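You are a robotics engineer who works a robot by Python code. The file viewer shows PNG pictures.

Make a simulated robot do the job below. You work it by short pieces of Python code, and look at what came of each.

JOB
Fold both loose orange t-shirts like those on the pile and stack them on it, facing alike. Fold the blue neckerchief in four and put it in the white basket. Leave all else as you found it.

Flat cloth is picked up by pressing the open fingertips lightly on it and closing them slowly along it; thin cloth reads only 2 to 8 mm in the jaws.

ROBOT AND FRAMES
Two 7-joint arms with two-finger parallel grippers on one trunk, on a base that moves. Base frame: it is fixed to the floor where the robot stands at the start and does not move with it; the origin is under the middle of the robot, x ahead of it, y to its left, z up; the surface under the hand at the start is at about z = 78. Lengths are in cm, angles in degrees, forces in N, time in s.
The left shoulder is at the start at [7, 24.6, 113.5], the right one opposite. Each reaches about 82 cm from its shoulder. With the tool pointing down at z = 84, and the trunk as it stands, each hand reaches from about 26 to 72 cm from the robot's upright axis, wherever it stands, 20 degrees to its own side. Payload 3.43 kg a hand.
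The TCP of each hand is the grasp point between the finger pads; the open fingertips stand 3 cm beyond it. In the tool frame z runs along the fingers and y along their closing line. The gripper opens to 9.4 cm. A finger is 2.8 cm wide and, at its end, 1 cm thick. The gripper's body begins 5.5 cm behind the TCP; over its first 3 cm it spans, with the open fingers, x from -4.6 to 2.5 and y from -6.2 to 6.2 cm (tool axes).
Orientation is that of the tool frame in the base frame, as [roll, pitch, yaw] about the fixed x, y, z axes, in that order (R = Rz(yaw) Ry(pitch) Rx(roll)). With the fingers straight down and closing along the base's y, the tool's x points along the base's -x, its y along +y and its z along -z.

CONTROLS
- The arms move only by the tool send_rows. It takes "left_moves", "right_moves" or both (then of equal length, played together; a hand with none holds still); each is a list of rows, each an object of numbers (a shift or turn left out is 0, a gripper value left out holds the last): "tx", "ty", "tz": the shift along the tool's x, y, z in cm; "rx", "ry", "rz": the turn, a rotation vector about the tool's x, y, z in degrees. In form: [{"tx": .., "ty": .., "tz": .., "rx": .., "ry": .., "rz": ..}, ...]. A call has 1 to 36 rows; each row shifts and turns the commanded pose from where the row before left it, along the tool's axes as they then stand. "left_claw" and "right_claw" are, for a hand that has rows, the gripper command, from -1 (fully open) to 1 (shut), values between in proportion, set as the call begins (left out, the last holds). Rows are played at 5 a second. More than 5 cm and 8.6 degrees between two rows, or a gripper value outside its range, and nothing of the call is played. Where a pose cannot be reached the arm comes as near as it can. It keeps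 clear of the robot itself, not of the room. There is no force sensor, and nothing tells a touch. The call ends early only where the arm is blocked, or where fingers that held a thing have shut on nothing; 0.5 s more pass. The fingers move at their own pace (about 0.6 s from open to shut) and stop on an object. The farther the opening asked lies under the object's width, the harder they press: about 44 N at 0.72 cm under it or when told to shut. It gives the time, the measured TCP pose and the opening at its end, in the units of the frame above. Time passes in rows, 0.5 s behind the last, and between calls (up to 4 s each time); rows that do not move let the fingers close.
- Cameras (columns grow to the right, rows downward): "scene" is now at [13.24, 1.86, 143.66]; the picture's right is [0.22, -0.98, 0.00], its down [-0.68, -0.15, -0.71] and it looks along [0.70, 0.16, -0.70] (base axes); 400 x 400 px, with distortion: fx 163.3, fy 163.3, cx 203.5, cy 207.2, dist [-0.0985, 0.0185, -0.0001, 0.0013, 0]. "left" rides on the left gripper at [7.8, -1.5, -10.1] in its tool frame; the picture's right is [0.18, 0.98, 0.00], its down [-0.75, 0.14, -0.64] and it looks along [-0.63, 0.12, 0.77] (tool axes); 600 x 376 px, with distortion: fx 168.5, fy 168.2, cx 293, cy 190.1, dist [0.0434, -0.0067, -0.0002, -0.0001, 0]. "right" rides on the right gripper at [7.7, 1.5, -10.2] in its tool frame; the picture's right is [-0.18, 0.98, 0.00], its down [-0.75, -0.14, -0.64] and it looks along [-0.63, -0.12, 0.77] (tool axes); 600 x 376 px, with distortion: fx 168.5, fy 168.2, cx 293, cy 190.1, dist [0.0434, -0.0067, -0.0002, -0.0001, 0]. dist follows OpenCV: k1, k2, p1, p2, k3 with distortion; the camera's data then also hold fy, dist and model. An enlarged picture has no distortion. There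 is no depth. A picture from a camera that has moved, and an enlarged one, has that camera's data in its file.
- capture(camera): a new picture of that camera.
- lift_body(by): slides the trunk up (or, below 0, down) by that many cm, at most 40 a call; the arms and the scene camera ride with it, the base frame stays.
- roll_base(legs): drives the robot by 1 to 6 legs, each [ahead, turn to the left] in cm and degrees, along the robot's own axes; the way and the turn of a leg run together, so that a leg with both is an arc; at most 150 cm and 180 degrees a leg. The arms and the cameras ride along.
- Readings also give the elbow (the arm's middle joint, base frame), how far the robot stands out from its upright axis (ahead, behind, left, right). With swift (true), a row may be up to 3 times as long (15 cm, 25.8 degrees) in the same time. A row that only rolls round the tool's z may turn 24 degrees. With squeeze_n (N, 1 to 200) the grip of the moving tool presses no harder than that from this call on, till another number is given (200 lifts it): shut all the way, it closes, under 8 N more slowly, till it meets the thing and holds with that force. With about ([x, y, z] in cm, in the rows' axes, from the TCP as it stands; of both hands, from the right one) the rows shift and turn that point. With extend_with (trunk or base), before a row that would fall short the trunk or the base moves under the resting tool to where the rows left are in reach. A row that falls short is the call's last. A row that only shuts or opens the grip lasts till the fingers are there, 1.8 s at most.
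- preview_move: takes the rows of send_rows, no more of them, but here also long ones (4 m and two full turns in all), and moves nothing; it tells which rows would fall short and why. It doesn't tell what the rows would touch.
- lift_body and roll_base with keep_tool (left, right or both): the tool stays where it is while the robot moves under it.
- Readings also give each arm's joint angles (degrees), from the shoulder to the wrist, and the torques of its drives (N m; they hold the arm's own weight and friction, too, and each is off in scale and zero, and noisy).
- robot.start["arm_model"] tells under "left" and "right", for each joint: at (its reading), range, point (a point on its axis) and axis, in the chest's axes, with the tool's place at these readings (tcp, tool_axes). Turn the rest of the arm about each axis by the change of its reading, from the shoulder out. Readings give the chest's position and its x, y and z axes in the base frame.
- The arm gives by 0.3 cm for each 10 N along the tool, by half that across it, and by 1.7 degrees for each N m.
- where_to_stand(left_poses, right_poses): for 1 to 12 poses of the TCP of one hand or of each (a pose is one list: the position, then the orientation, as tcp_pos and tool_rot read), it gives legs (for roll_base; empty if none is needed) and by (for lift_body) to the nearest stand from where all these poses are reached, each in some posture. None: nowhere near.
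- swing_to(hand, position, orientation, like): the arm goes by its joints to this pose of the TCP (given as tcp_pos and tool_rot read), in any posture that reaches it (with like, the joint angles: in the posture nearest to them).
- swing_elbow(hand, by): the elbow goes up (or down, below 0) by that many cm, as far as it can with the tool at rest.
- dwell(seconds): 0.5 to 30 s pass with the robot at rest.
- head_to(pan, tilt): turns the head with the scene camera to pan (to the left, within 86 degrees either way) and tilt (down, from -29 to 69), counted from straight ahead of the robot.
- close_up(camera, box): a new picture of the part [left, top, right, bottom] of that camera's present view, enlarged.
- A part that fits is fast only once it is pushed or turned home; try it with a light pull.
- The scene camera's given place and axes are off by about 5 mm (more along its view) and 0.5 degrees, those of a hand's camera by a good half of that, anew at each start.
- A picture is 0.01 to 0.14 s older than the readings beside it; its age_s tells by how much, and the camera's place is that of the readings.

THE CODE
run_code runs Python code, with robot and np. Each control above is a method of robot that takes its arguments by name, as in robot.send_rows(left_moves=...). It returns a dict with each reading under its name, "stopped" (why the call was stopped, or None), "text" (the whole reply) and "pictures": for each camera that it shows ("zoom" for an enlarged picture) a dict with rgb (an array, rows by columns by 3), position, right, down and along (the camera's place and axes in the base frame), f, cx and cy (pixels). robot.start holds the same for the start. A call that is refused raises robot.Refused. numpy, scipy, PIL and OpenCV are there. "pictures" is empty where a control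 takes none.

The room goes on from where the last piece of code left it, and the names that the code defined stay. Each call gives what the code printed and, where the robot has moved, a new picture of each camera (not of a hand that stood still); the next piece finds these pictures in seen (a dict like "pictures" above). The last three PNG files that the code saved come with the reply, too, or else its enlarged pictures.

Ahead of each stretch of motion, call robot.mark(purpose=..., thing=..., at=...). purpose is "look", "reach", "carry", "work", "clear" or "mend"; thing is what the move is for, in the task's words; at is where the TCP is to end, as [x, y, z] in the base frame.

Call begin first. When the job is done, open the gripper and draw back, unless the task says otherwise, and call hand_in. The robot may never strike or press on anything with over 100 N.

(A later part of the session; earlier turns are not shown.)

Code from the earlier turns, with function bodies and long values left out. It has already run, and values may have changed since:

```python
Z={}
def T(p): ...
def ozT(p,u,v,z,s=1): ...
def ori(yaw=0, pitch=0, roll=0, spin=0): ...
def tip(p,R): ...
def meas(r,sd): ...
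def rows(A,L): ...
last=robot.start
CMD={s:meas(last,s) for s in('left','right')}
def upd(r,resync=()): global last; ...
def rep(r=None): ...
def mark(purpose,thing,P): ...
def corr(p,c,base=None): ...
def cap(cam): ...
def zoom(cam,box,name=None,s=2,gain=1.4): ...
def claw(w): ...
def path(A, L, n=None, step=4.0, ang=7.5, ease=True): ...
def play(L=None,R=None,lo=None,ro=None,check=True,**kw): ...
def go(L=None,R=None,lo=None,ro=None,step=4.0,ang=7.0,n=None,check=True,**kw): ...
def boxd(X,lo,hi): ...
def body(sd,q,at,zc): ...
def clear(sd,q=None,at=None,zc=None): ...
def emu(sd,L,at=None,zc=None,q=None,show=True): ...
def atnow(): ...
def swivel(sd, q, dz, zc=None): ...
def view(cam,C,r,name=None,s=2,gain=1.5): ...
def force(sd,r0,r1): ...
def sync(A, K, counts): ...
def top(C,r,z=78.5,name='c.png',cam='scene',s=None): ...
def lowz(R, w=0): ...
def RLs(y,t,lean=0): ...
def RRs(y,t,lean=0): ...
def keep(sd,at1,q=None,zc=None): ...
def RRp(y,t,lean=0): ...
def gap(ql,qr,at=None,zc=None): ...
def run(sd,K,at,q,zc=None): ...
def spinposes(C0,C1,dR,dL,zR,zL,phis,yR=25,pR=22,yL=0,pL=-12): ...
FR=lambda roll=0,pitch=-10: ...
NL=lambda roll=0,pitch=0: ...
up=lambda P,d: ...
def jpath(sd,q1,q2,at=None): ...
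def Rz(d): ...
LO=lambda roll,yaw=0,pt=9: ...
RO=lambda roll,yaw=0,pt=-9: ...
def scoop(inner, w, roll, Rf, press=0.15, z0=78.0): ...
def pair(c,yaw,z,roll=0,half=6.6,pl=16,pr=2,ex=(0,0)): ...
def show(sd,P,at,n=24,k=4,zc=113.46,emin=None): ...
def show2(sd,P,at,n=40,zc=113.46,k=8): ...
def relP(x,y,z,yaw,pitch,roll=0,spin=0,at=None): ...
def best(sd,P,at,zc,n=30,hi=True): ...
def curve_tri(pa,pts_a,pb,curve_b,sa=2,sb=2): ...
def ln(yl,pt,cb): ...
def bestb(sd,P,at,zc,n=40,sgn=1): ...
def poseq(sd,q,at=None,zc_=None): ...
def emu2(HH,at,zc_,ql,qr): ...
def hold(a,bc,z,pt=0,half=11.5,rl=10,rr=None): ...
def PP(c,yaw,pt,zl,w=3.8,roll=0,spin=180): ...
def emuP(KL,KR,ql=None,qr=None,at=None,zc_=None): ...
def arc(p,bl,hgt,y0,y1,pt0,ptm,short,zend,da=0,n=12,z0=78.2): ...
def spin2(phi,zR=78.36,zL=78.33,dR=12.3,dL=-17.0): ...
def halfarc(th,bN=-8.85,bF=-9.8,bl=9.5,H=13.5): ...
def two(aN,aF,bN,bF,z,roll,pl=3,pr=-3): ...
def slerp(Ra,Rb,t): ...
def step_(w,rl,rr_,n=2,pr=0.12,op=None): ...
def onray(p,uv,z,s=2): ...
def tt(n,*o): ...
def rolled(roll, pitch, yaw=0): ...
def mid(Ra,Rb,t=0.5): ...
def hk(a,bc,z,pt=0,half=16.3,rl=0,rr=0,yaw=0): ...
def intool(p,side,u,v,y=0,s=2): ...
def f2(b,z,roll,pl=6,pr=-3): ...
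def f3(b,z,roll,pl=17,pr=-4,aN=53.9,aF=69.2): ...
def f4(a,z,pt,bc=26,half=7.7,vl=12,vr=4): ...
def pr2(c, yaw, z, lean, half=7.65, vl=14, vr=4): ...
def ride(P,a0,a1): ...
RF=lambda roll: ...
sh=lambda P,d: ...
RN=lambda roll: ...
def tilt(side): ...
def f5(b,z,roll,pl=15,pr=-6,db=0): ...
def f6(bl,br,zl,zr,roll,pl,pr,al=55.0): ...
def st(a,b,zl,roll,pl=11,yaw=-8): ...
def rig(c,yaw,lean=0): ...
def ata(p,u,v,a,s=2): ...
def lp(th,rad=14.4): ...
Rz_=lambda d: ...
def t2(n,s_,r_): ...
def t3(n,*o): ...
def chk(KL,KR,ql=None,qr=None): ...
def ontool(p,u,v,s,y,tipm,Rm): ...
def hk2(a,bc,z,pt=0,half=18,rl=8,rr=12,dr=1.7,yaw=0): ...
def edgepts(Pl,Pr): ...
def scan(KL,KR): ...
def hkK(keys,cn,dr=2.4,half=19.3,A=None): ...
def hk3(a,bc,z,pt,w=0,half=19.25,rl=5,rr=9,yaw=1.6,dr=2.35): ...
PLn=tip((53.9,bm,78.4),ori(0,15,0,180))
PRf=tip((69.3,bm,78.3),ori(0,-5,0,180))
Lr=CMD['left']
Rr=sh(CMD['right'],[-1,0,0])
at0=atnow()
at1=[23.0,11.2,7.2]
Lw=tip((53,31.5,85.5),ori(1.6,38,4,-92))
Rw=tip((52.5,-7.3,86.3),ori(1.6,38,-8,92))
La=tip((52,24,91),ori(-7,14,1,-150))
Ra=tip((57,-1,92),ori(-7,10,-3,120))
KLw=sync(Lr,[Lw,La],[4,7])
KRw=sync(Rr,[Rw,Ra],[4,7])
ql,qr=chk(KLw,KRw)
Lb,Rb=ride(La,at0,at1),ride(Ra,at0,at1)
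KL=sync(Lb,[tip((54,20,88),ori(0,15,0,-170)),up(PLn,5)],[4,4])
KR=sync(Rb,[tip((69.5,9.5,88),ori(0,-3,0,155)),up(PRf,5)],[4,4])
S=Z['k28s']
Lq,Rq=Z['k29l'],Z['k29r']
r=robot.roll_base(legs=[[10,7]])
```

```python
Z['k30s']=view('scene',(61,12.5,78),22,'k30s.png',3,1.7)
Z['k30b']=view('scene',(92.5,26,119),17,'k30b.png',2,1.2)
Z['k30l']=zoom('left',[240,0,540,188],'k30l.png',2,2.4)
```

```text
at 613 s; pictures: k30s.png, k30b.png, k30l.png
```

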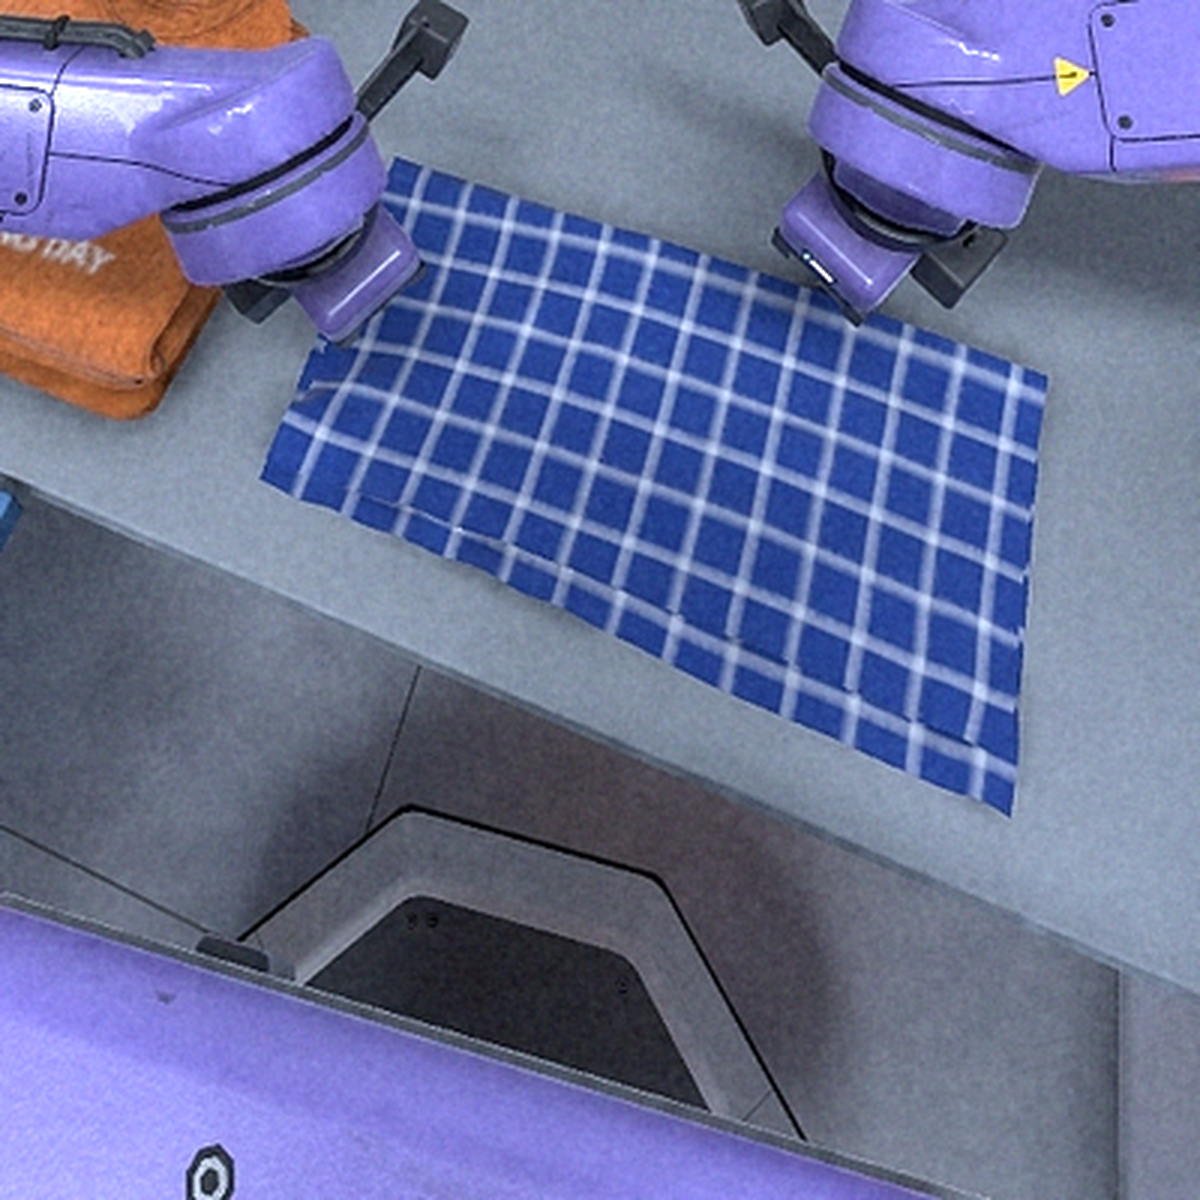

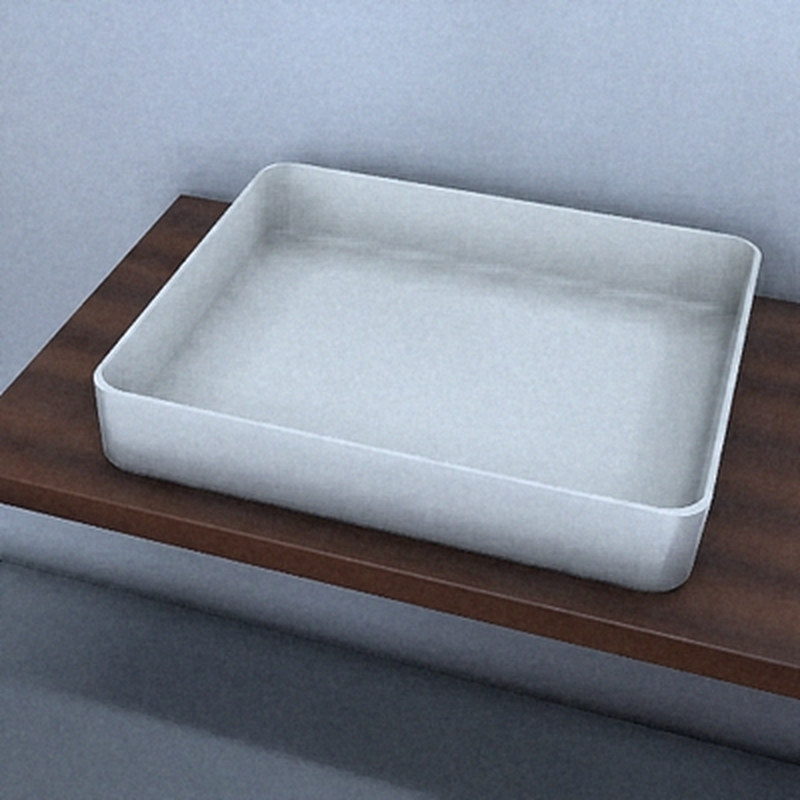

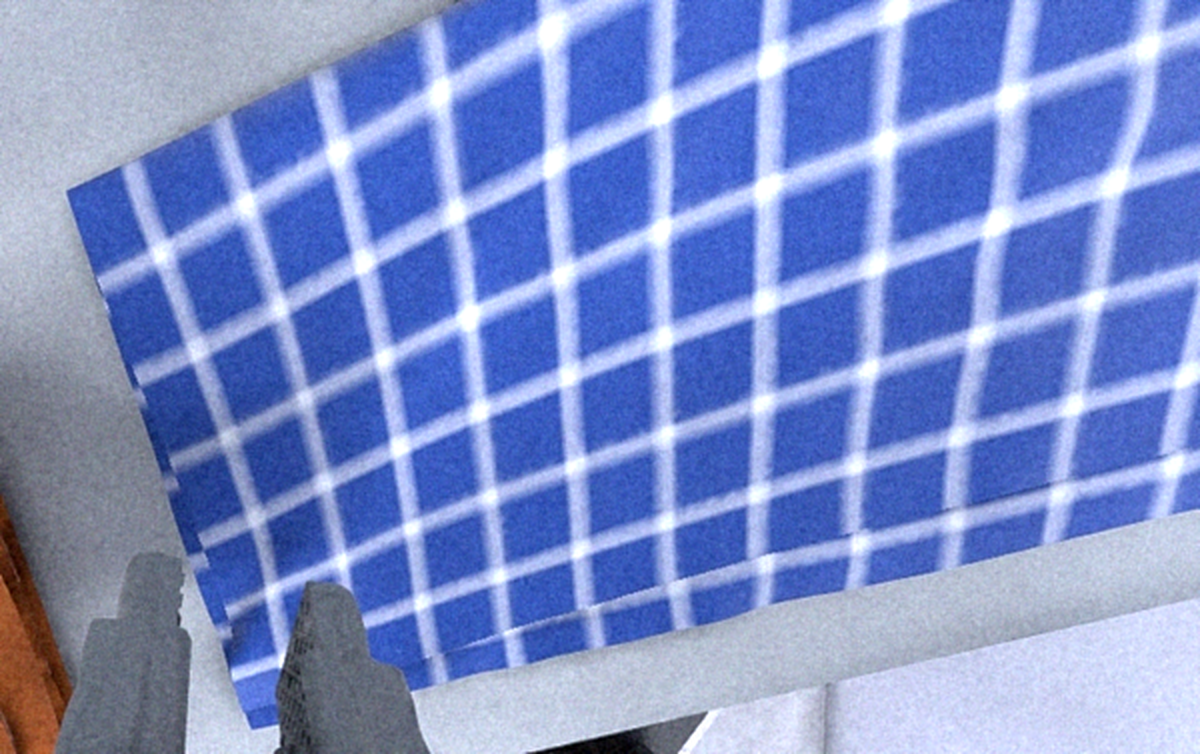

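```python
S,Lq,B=Z['k30s'],Z['k30l'],Z['k30b']
f=lambda p,L,z,s:[np.round(ozT(p,*uv,z,s)[:2],2).tolist() for uv in L]
print('corners',f(S,[(261,478),(1011,816),(396,157),(1047,375)],78.2,3))
print('7th lower/top/crease',f(S,[(610,635),(622,590),(704,254)],78.2,3))
print('L 7th lower/top, far-left corner',f(Lq,[(764,606),(757,556),(68,191)],78.15,2))
print('rim',f(B,[(125,392),(400,450),(670,510),(285,163),(735,237),(97,372),(258,178),(710,497),(760,255)],121.6,2))
```

```text
corners [[51.79, 32.03], [50.57, -7.06], [71.26, 32.05], [71.27, -7.87]]
7th lower/top/crease [[51.18, 12.37], [53.24, 12.29], [71.64, 12.07]]
L 7th lower/top, far-left corner [[51.31, 12.29], [53.28, 12.5], [71.32, 31.94]]
rim [[80.11, 38.44], [80.16, 24.94], [80.0, 12.94], [104.78, 39.39], [104.7, 12.82], [81.16, 40.41], [102.43, 40.23], [81.44, 11.43], [103.15, 11.33]]
at 613 s; pictures: none, as the robot has not moved
```

```python
PLn=tip((53.7,12.45,78.4),ori(-0.7,15,0,180)); PRf=tip((69.6,12.25,78.3),ori(-0.7,-5,0,180))
KL=sync(CMD['left'],[tip((54.3,20,87.5),ori(0,15,0,-170)),up(PLn,2.5)],[4,5]); KR=sync(CMD['right'],[tip((69.3,9,87.5),ori(0,-2,0,155)),up(PRf,2.5)],[4,5])
chk(KL,KR)
mark('reach','blue neckerchief',PLn)
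play(KL,KR,lo=4.0,ro=4.0)
rep(); print(tilt('left'),tilt('right'),clear('right'))
Z['k31l']=zoom('left',[200,80,390,220],'k31l.png',2,2.4)
Z['k31r']=zoom('right',[200,80,390,220],'k31r.png',2,2.4)
```

```text
wall 12.0 gap 4.4 shelf 4.2 err 0.0 [ 49.  21.  80. 114.  -2. 103.  60.] [88.  9. 51. 79. 86. 62. 55.]
Traceback (most recent call last):
  File "code334", line 5, in <module>
    play(KL,KR,lo=4.0,ro=4.0)
    ~~~~^^^^^^^^^^^^^^^^^^^^^
  File "code18", line 28, in play
    r=robot.send_rows(**a,**kw); upd(r)
Refused: row 1 steps farther than a row can; nothing moved
at 613 s; pictures: scene
```

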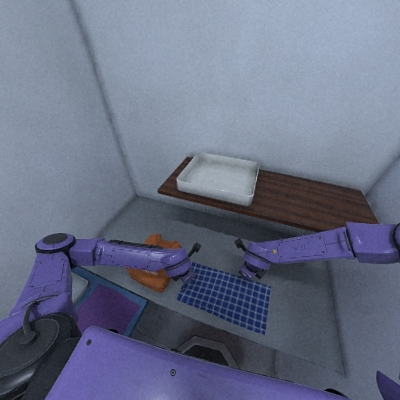

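```python
KL=sync(CMD['left'],[tip((54.3,20,87.5),ori(0,15,0,-170)),up(PLn,2.5)],[5,5]); KR=sync(CMD['right'],[tip((69.3,9,87.5),ori(0,-2,0,155)),up(PRf,2.5)],[5,5])
play(KL,KR,lo=4.0,ro=4.0)
rep(); print(tilt('left'),tilt('right'),clear('right'))
Z['k31l']=zoom('left',[200,80,390,220],'k31l.png',2,2.4)
Z['k31r']=zoom('right',[200,80,390,220],'k31r.png',2,2.4)
```

```text
l tip [53.78 12.47 80.89] d [ 0.09  0.03 -0.01] ang 0.3 op 3.97 q [ 49.  20.  80. 113.  -2. 102.  60.] elb [ 47.  46. 107.] tq [11.28, -1.92, 4.99, 7.95]
r tip [69.64 12.29 80.78] d [ 0.05  0.04 -0.02] ang 0.2 op 4.01 q [88. 10. 51. 80. 86. 62. 55.] elb [ 62. -12. 123.] tq [17.53, 0.11, 5.67, -1.55]
t 615.4 stand (array([22.89, 10.33]), np.float64(6.700000000000001)) zc 126.11 out [58.0, 27.0, 38.0, 35.0] stopped None
-0.19 0.0 {'shelf': 5.7, 'wall': 16.7, 'table': 10.5}
at 615 s; pictures: scene, right, left, k31l.png, k31r.png
```

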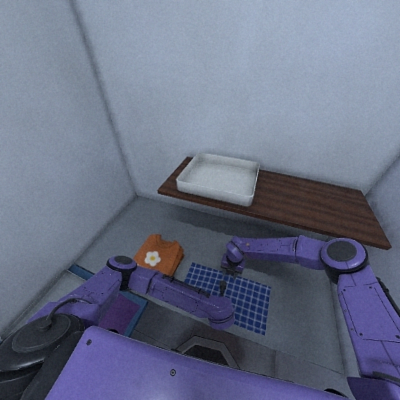

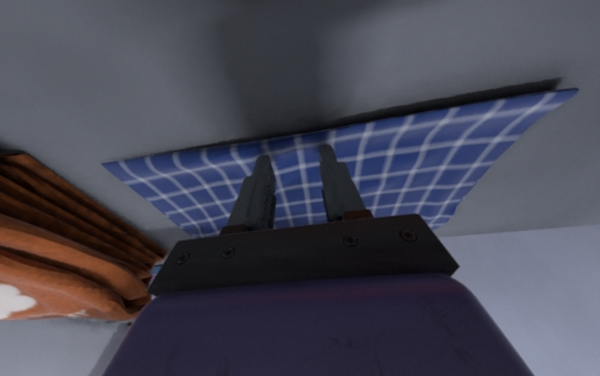

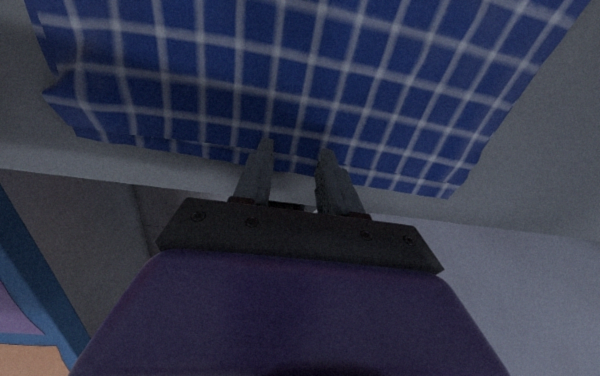

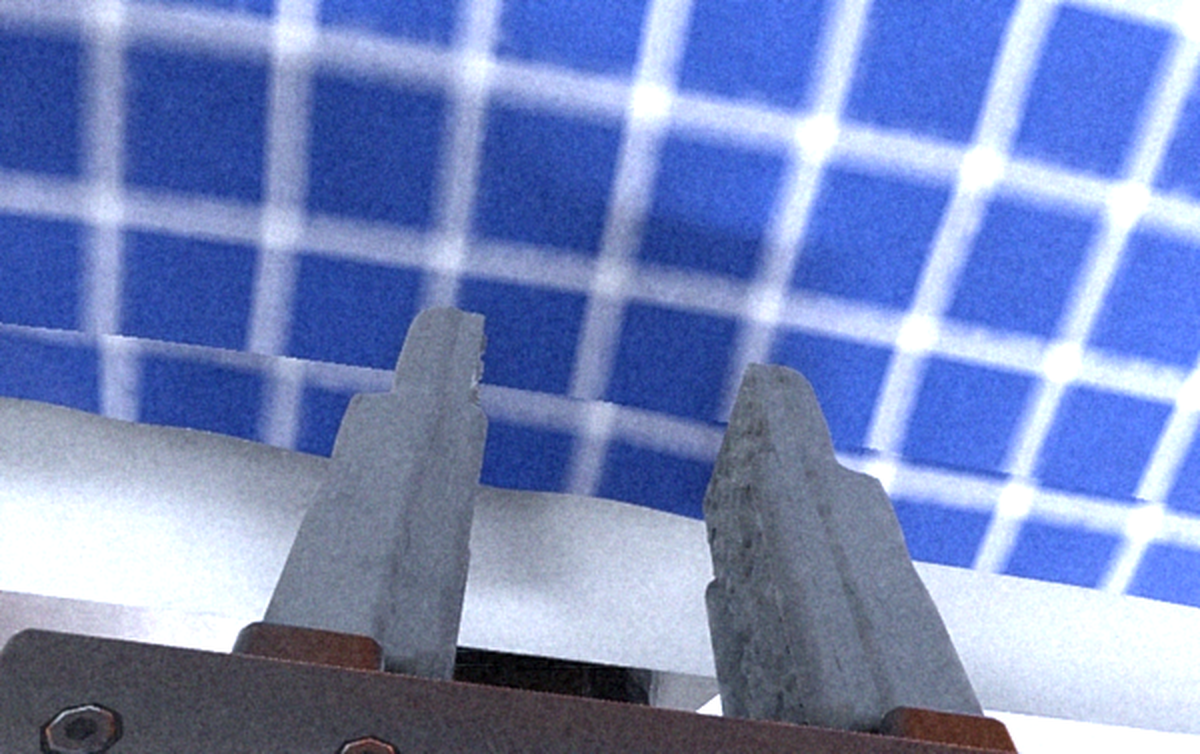

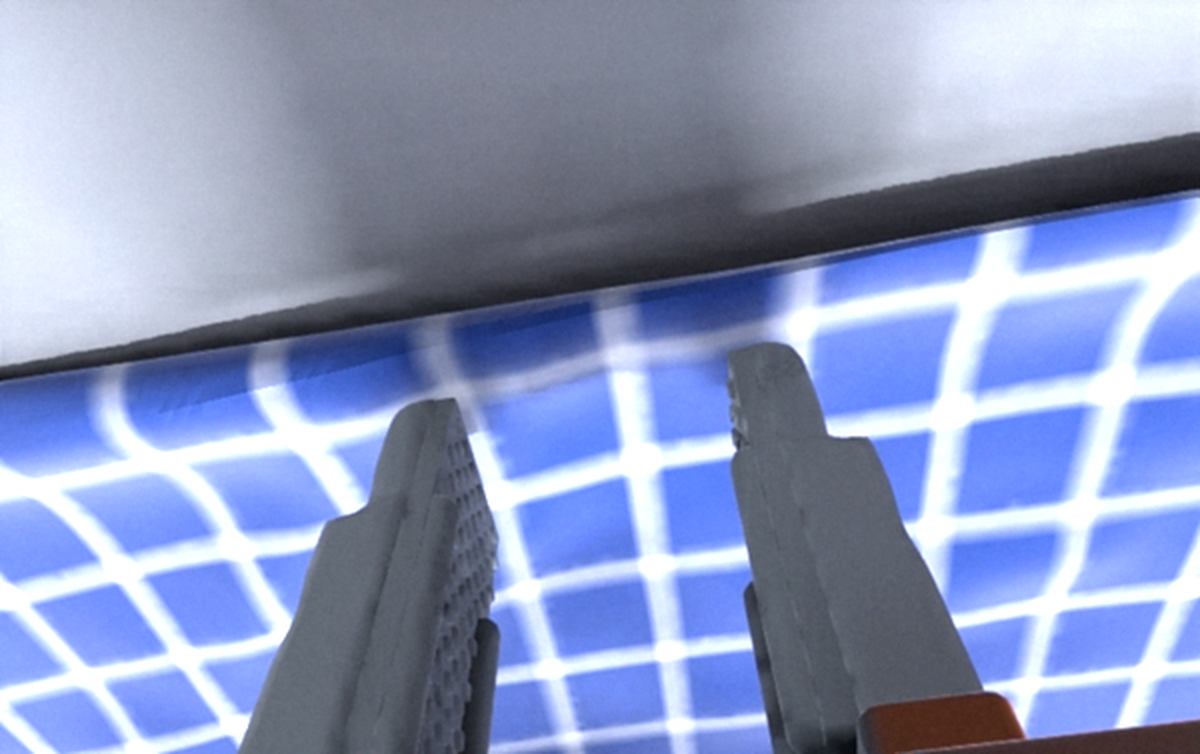

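```python
Lq,Rq=Z['k31l'],Z['k31r']
print('top edge',f(Lq,[(487,385),(590,401),(722,423)],78.2,2))
print('low edge',f(Lq,[(485,487),(580,494),(700,519)],78.15,2))
print('crease z78.5',f(Rq,[(435,316),(615,287),(800,258)],78.5,2),'z79',f(Rq,[(615,287)],79,2))
print('6th stripe',f(Rq,[(625,358)],79,2),'5th',f(Rq,[(640,460)],78.5,2))
for sd in ('left','right'):
    P,R=meas(last,sd); t=P+3*R[:,2]
    print(sd,[np.round(t+R@[x,y,0],2).tolist() for x in (-1.4,1.4) for y in (-2,2)])
```

```text
top edge [[53.24, 14.4], [53.24, 12.42], [53.2, 9.79]]
low edge [[51.2, 14.2], [51.33, 12.3], [51.15, 9.77]]
crease z78.5 [[71.56, 14.63], [71.48, 11.57], [71.39, 8.56]] z79 [[71.73, 11.54]]
6th stripe [[70.44, 11.59]] 5th [[67.9, 11.7]]
left [[52.45, 14.49, 80.53], [52.4, 10.49, 80.54], [55.15, 14.45, 81.24], [55.1, 10.46, 81.25]]
right [[68.27, 14.31, 80.91], [68.22, 10.31, 80.91], [71.06, 14.27, 80.66], [71.01, 10.27, 80.66]]
at 615 s; pictures: none, as the robot has not moved
```

```python
PLn=tip((53.35,12.45,78.15),ori(-0.7,15,0.15,180)); PRf=tip((69.55,12.2,78.05),ori(-0.7,-5,0,180))
mark('reach','blue neckerchief',PLn)
play(sync(CMD['left'],[up(PLn,0.7),PLn],[1,2]),sync(CMD['right'],[up(PRf,0.7),PRf],[1,2]))
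rep(); print(tilt('left'),tilt('right'))
Z['k32l']=zoom('left',[230,100,360,200],'k32l.png',2,2.6)
Z['k32r']=zoom('right',[230,100,360,200],'k32r.png',2,2.6)
```

```text
l tip [53.44 12.45 78.47] d [0.1  0.02 0.32] ang 0.4 op 3.97 q [ 47.  20.  79. 110.  -3.  99.  61.] elb [ 46.  45. 106.] tq [7.92, -1.26, 2.69, 5.55]
r tip [69.64 12.23 78.2 ] d [0.09 0.03 0.15] ang 0.1 op 4.01 q [84.  9. 51. 76. 85. 60. 54.] elb [ 62. -12. 121.] tq [14.65, -1.33, 4.59, -1.59]
t 616.2 stand (array([22.89, 10.33]), np.float64(6.700000000000001)) zc 126.13 out [58.0, 27.0, 38.0, 34.0] stopped None
-0.19 -0.0
at 616 s; pictures: scene, right, left, k32l.png, k32r.png
```

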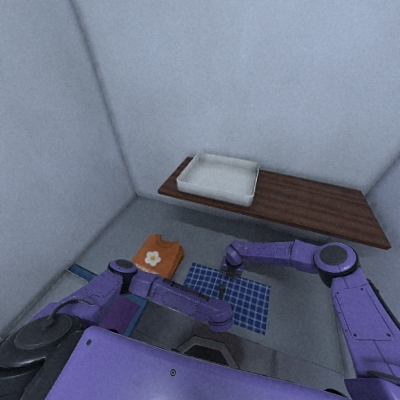

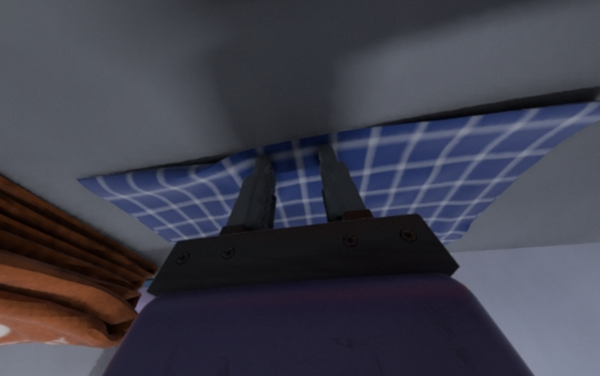

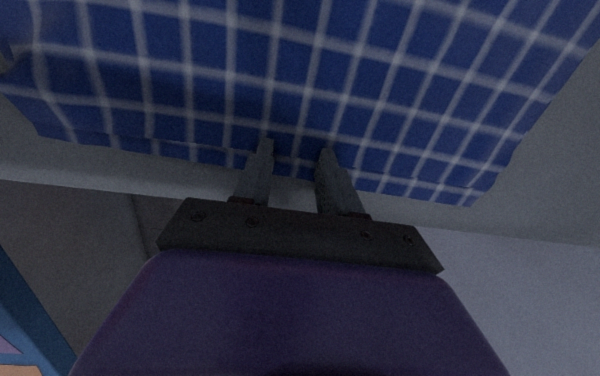

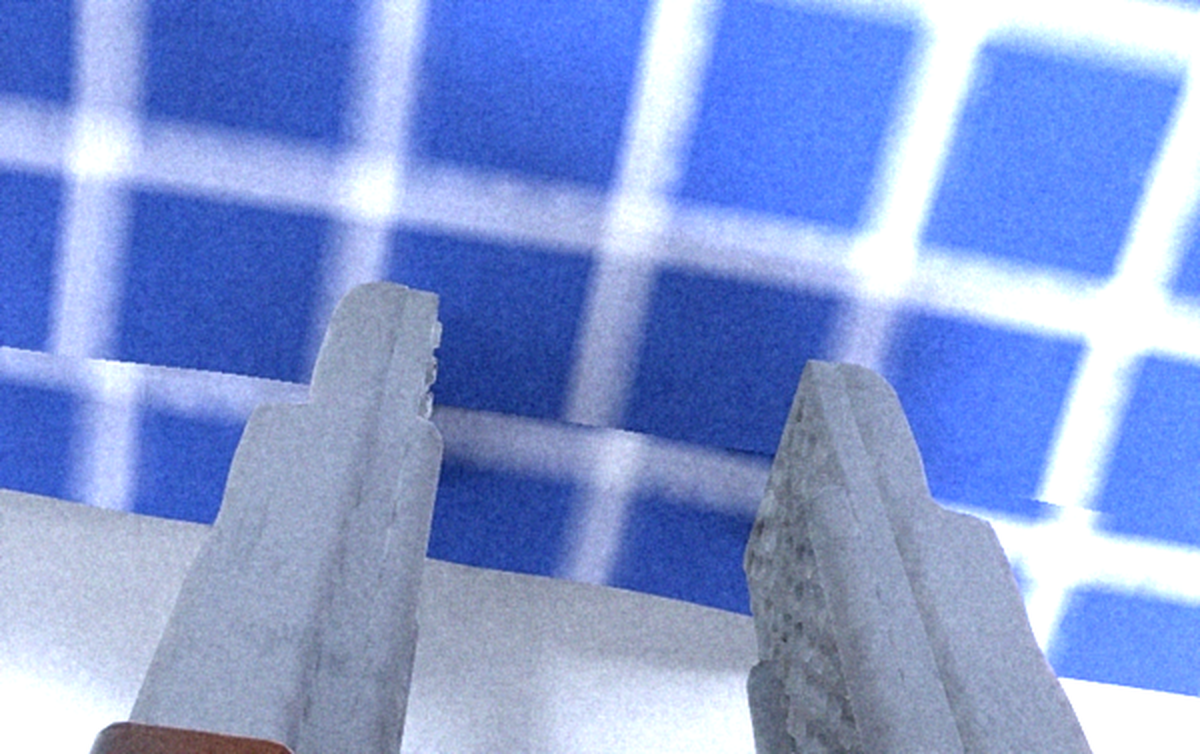

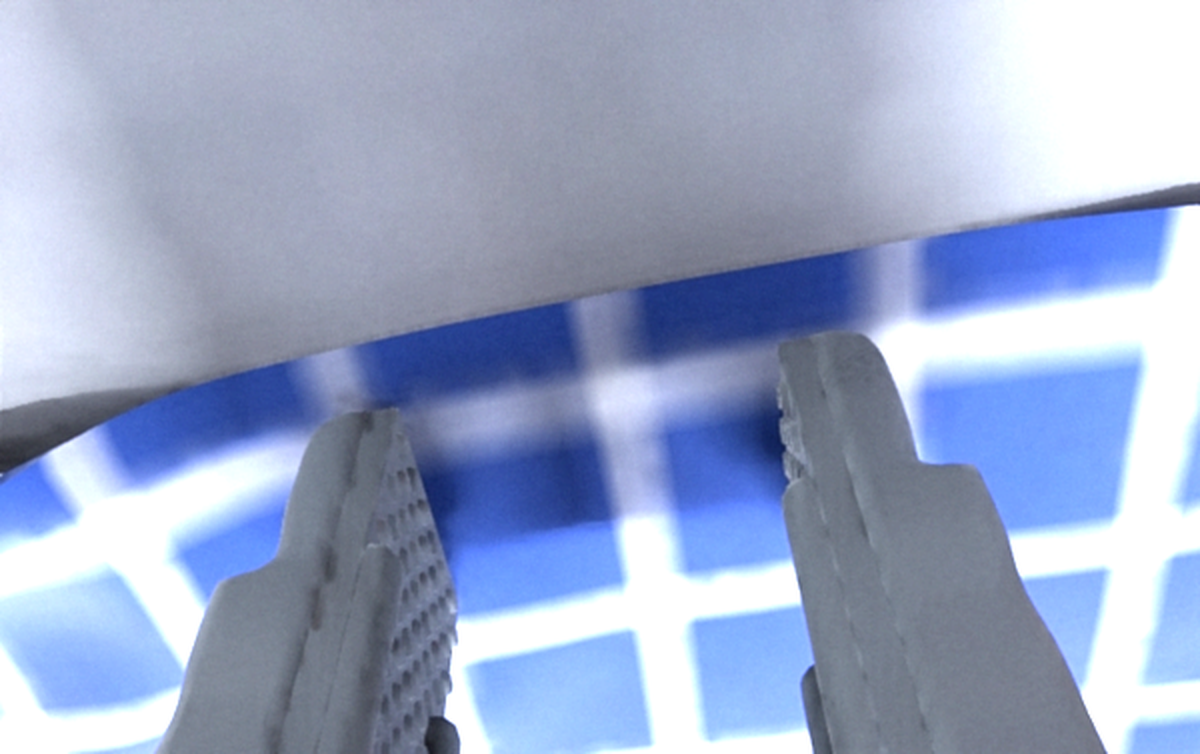

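```python
PRf=up(PRf,-0.08)
mark('work','blue neckerchief',PLn)
play([PLn],[PRf],lo=2.1,ro=2.1,squeeze_n=25)
rep(); print(tilt('left'),tilt('right'))
Z['k33l']=zoom('left',[220,70,380,200],'k33l.png',2,2.6)
Z['k33r']=zoom('right',[220,90,380,200],'k33r.png',2,2.6)
Z['k33s']=view('scene',(61,12.5,78),22,'k33s.png',3,1.7)
```

```text
l tip [53.38 12.39 78.48] d [ 0.02 -0.04  0.33] ang 0.5 op 2.03 q [ 47.  20.  79. 110.  -3.  99.  61.] elb [ 46.  45. 106.] tq [9.3, 0.0, 2.87, 5.1]
r tip [69.6  12.26 78.19] d [0.05 0.08 0.22] ang 0.2 op 2.07 q [84.  9. 51. 76. 85. 60. 55.] elb [ 62. -12. 121.] tq [14.74, -0.84, 4.07, -1.09]
t 617.5 stand (array([22.89, 10.33]), np.float64(6.700000000000001)) zc 126.1 out [58.0, 27.0, 38.0, 34.0] stopped None
-0.19 -0.2
at 618 s; pictures: scene, right, left, k33l.png, k33r.png, k33s.png
```

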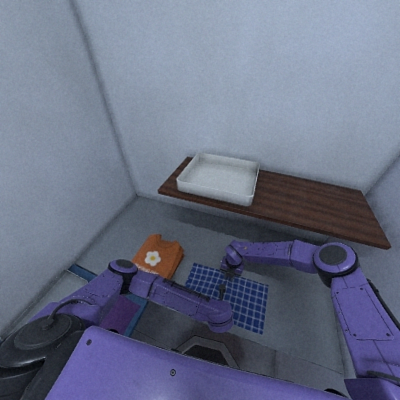

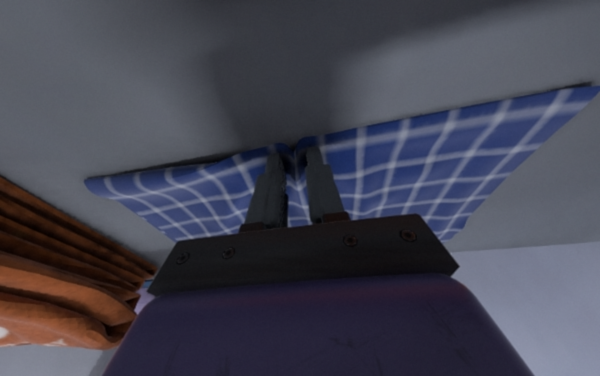

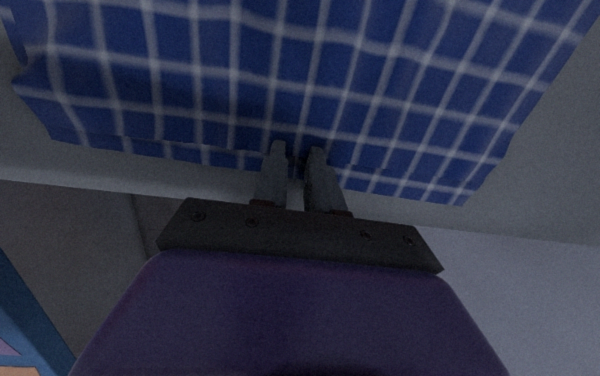

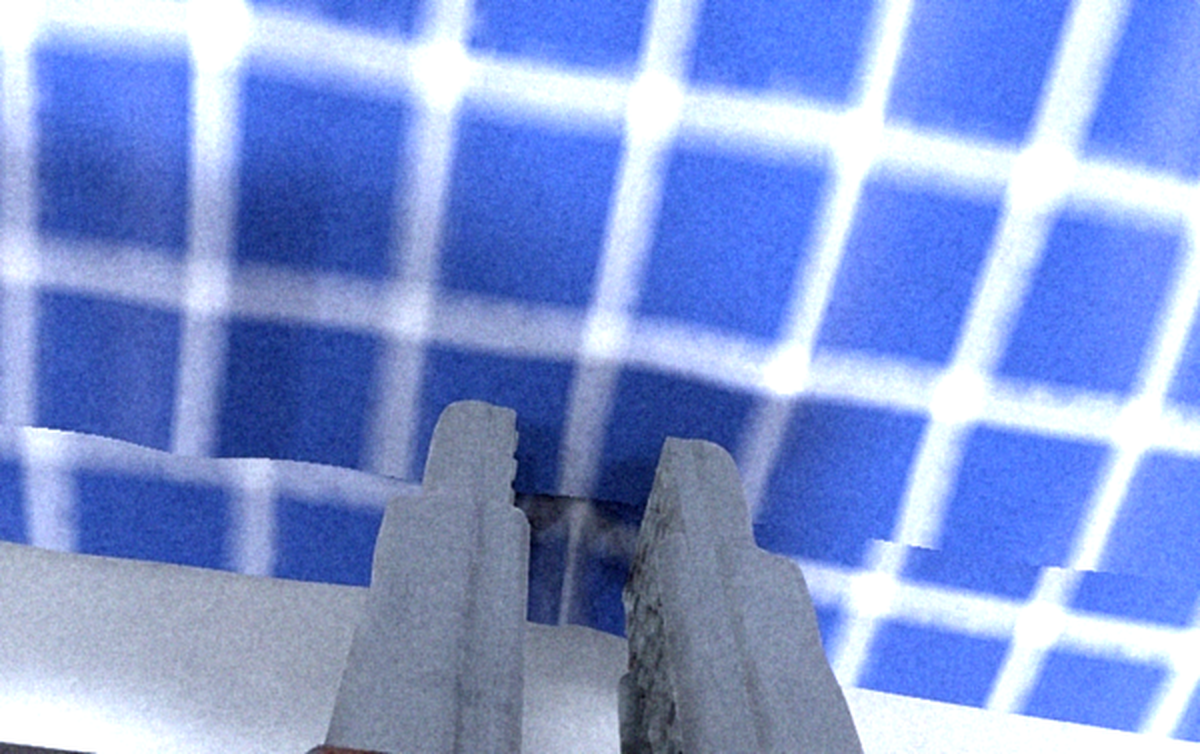

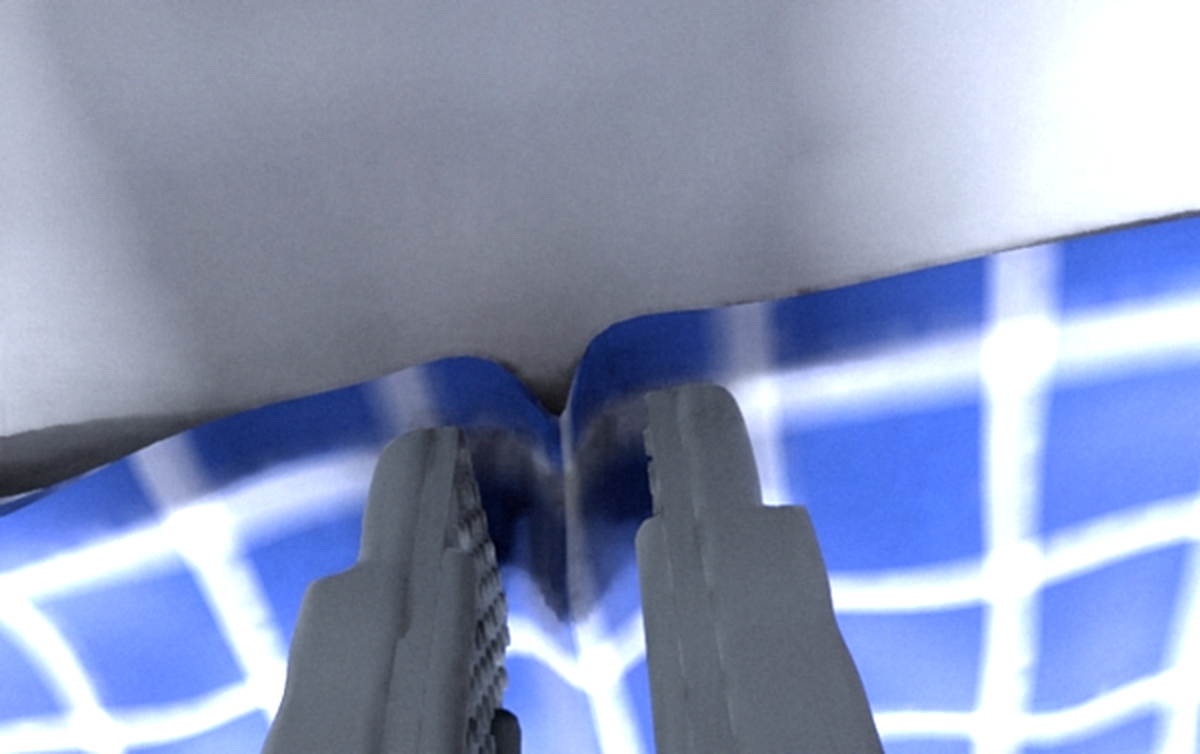

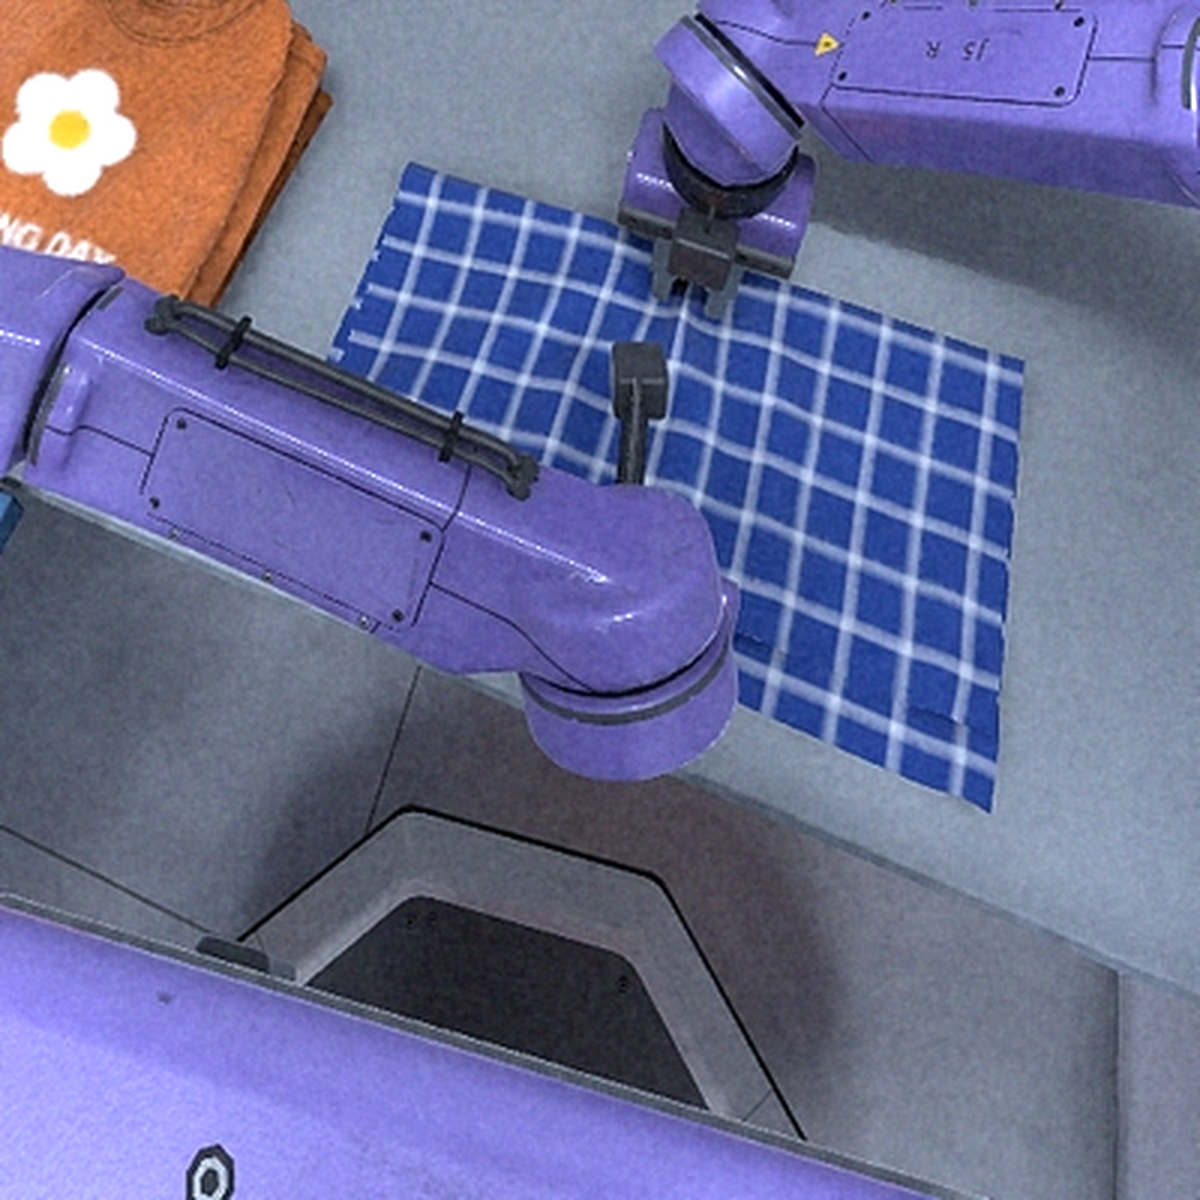

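```python
Z['k34l']=zoom('left',[270,135,325,190],'k34l.png',2,3.5)
Z['k34r']=zoom('right',[255,135,345,235],'k34r.png',2,2.6)
for pt in (10,6,3,0):
    G=tip((53.35,12.45,78.15),ori(-0.7,pt,0.15,180))
    print(pt,robot.preview_move(left_moves=rows(CMD['left'],sync(CMD['left'],[G],[3])))['text'][:300])
```

```text
10 every row is in reach
6 every row is in reach
3 every row is in reach
0 every row is in reach
at 618 s; pictures: scene, k34l.png, k34r.png
```

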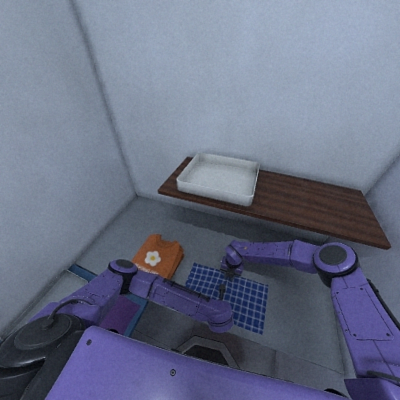

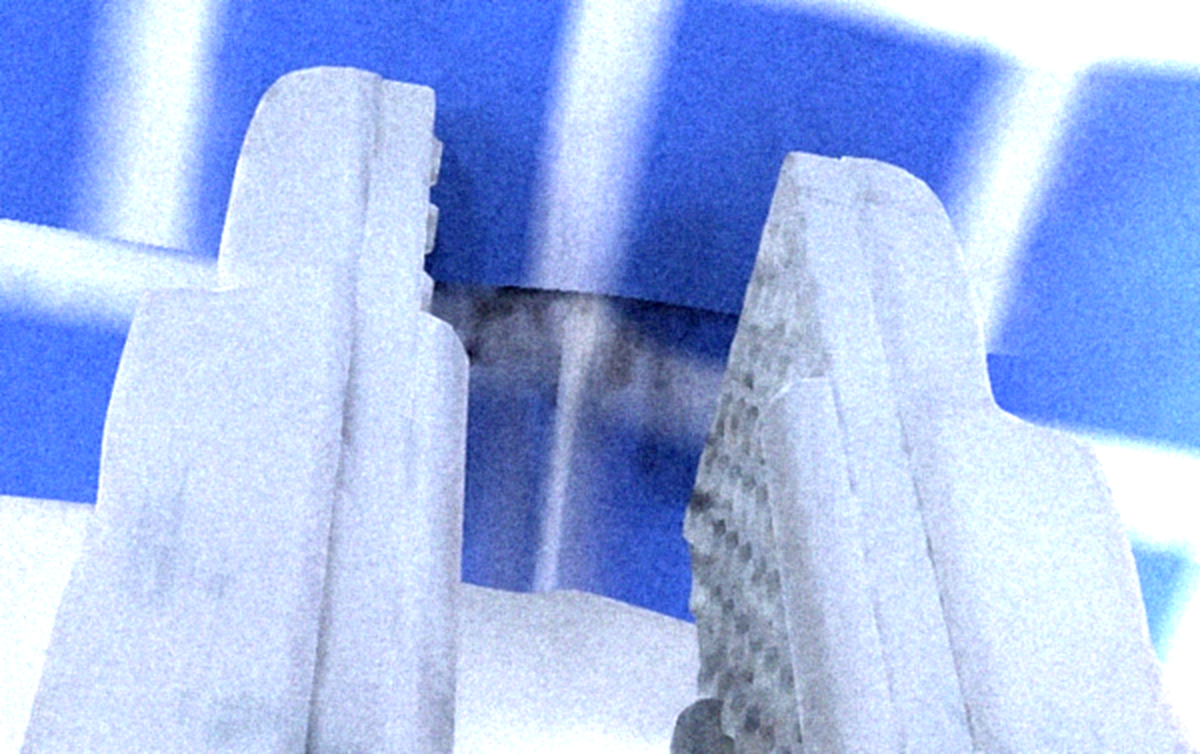

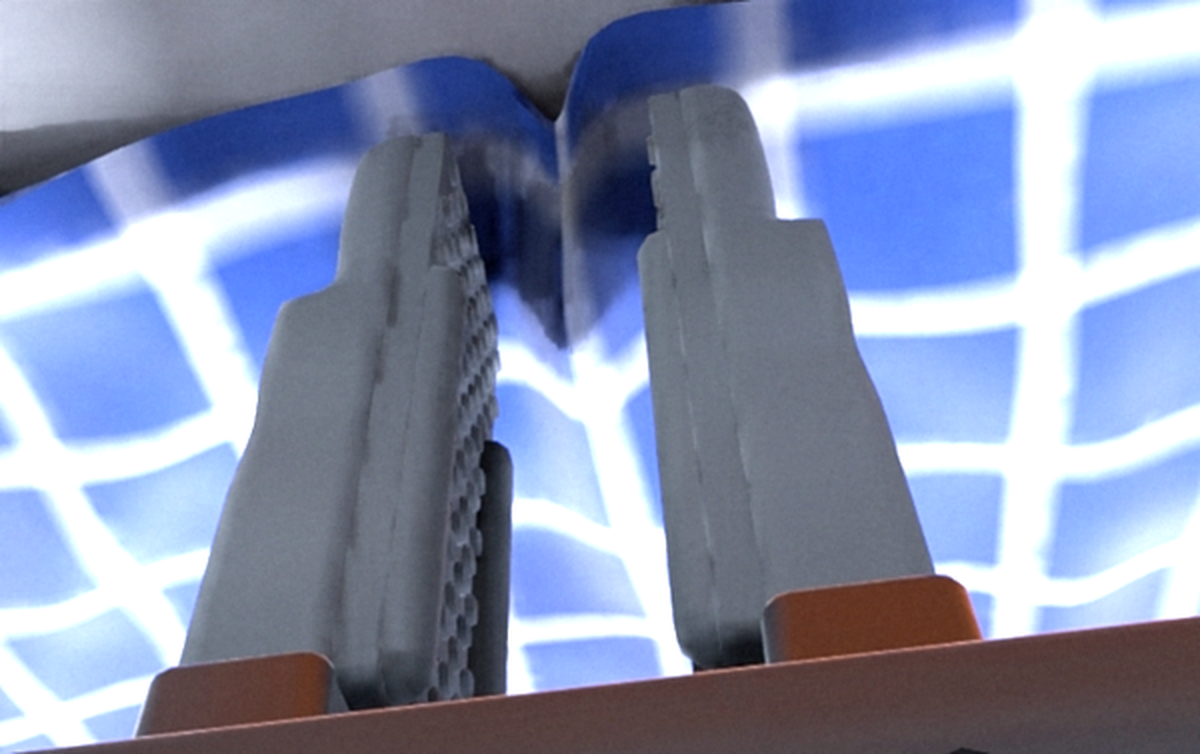

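```python
def rayT(p,u,v,s,tp,R):
    o=T(p['position']); d=ozT(p,u,v,50,s)-o; return R.T@(o-tp),R.T@d/np.linalg.norm(d)
# right hand as it stood in picture k30s
Rb_=ride(Ra,at0,[22.88,10.33,6.7]); tp=np.array([67.8,4.95,92.1]); R_=Rb_[1]
for uv in [(1005,235),(955,307),(913,272),(968,228)]:
    o,d=rayT(Z['k30s'],*uv,3,tp,R_); print(uv,[np.round(o+d*(y-o[1])/d[1],1).tolist() for y in (-1.8,1.8)])
# left camera cube in k30s
Lb_=ride(La,at0,[22.88,10.33,6.7]); tp=np.array([59.75,29.18,91.11]); R_=Lb_[1]
for uv in [(468,20),(435,78),(415,8),(447,0)]:
    o,d=rayT(Z['k30s'],*uv,3,tp,R_); print(uv,[np.round(o+d*(y-o[1])/d[1],1).tolist() for y in (-3,-1.5,0)])
P,R_=meas(last,'right'); tp=P+3*R_[:,2]
for uv in [(676,228),(735,240),(668,275),(722,287),(672,245),(727,257)]:
    o,d=rayT(Z['k33s'],*uv,3,tp,R_); print(uv,[np.round(o+d*(x-o[0])/d[0],1).tolist() for x in (-2.5,-4.6,-7)])
```

```text
(1005, 235) [[-4.7, -1.8, -20.8], [-4.4, 1.8, -11.1]]
(955, 307) [[-4.8, -1.8, -10.5], [-4.5, 1.8, 1.1]]
(913, 272) [[-2.8, -1.8, -10.0], [-2.1, 1.8, 1.8]]
(968, 228) [[-3.6, -1.8, -18.7], [-3.1, 1.8, -8.7]]
(468, 20) [[11.1, -3.0, -7.7], [10.3, -1.5, -12.6], [9.5, 0.0, -17.5]]
(435, 78) [[8.5, -3.0, -3.9], [7.9, -1.5, -9.0], [7.3, 0.0, -14.2]]
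(415, 8) [[8.6, -3.0, -14.2], [8.0, -1.5, -18.6], [7.4, 0.0, -22.9]]
(447, 0) [[10.2, -3.0, -12.2], [9.5, -1.5, -16.7], [8.8, 0.0, -21.2]]
(676, 228) [[-2.5, -1.7, -9.9], [-4.6, -1.7, -13.5], [-7.0, -1.6, -17.6]]
(735, 240) [[-2.5, 1.4, -10.7], [-4.6, 1.3, -14.2], [-7.0, 1.1, -18.3]]
(668, 275) [[-2.5, -1.5, -4.9], [-4.6, -1.5, -8.8], [-7.0, -1.5, -13.2]]
(722, 287) [[-2.5, 1.4, -5.6], [-4.6, 1.3, -9.4], [-7.0, 1.2, -13.8]]
(672, 245) [[-2.5, -1.7, -8.1], [-4.6, -1.7, -11.8], [-7.0, -1.6, -16.0]]
(727, 257) [[-2.5, 1.2, -8.8], [-4.6, 1.1, -12.4], [-7.0, 1.0, -16.6]]
at 618 s; pictures: none, as the robot has not moved
```

```python
PLn=tip((53.42,12.45,77.9),ori(-0.7,3.5,0.2,180))
mark('mend','blue neckerchief',PLn)
play(sync(CMD['left'],[PLn],[4]),lo=4.2)
rep(); print(tilt('left'),tilt('right'))
P,R_=meas(last,'left'); print('lean',np.degrees(np.arcsin(R_[0,2])))
Z['k35l']=zoom('left',[230,100,360,200],'k35l.png',2,2.6)
```

```text
l tip [53.4  12.39 78.19] d [ 0.   -0.04  0.3 ] ang 0.5 op 4.2 q [ 47.  19.  84. 104.  12.  99.  53.] elb [ 47.  45. 106.] tq [9.94, -0.44, 3.53, 5.15]
r tip [69.6  12.26 78.19] d [0.05 0.08 0.22] ang 0.3 op 2.07 q [84.  9. 51. 76. 85. 60. 55.] elb [ 62. -12. 121.] tq [14.72, -0.43, 4.18, -1.32]
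t 618.7 stand (array([22.89, 10.33]), np.float64(6.700000000000001)) zc 126.09 out [58.0, 27.0, 37.0, 34.0] stopped None
-0.1 -0.2
lean 3.198026752607192
at 619 s; pictures: scene, left, k35l.png
```

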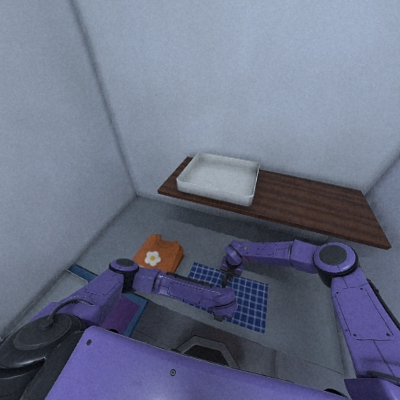

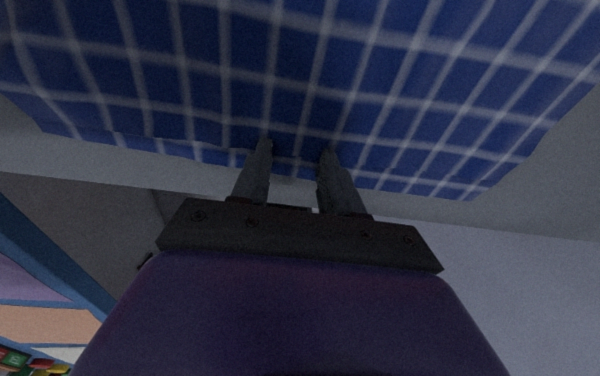

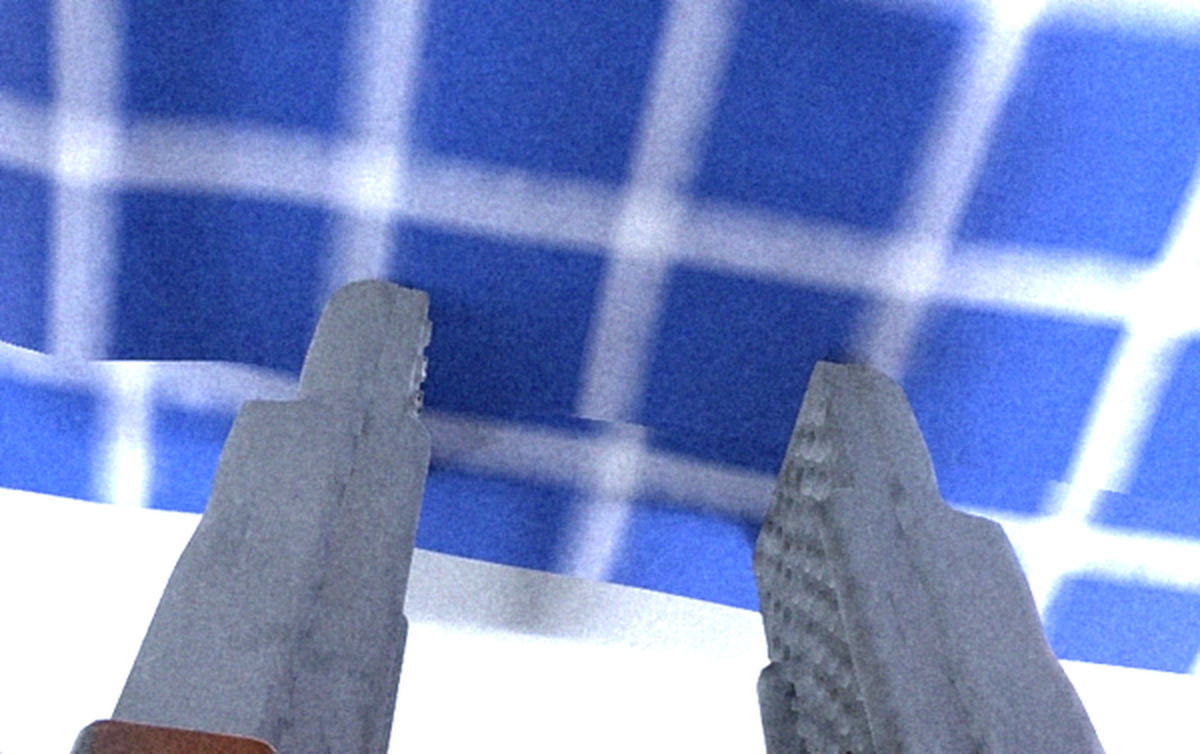

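```python
mark('work','blue neckerchief',PLn)
play([PLn],lo=2.0,squeeze_n=25)
rep()
Z['k36l']=zoom('left',[230,100,360,200],'k36l.png',2,2.8)
```

```text
l tip [53.42 12.37 78.2 ] d [ 0.01 -0.06  0.31] ang 0.4 op 1.98 q [ 47.  19.  84. 104.  12.  99.  53.] elb [ 47.  45. 106.] tq [10.58, -1.83, 3.8, 5.93]
r tip [69.61 12.28 78.19] d [0.06 0.09 0.22] ang 0.2 op 2.07 q [84.  9. 51. 76. 85. 60. 55.] elb [ 62. -12. 121.] tq [14.67, -0.45, 4.35, -1.3]
t 620.1 stand (array([22.89, 10.33]), np.float64(6.700000000000001)) zc 126.1 out [58.0, 27.0, 37.0, 34.0] stopped None
at 620 s; pictures: scene, left, k36l.png
```

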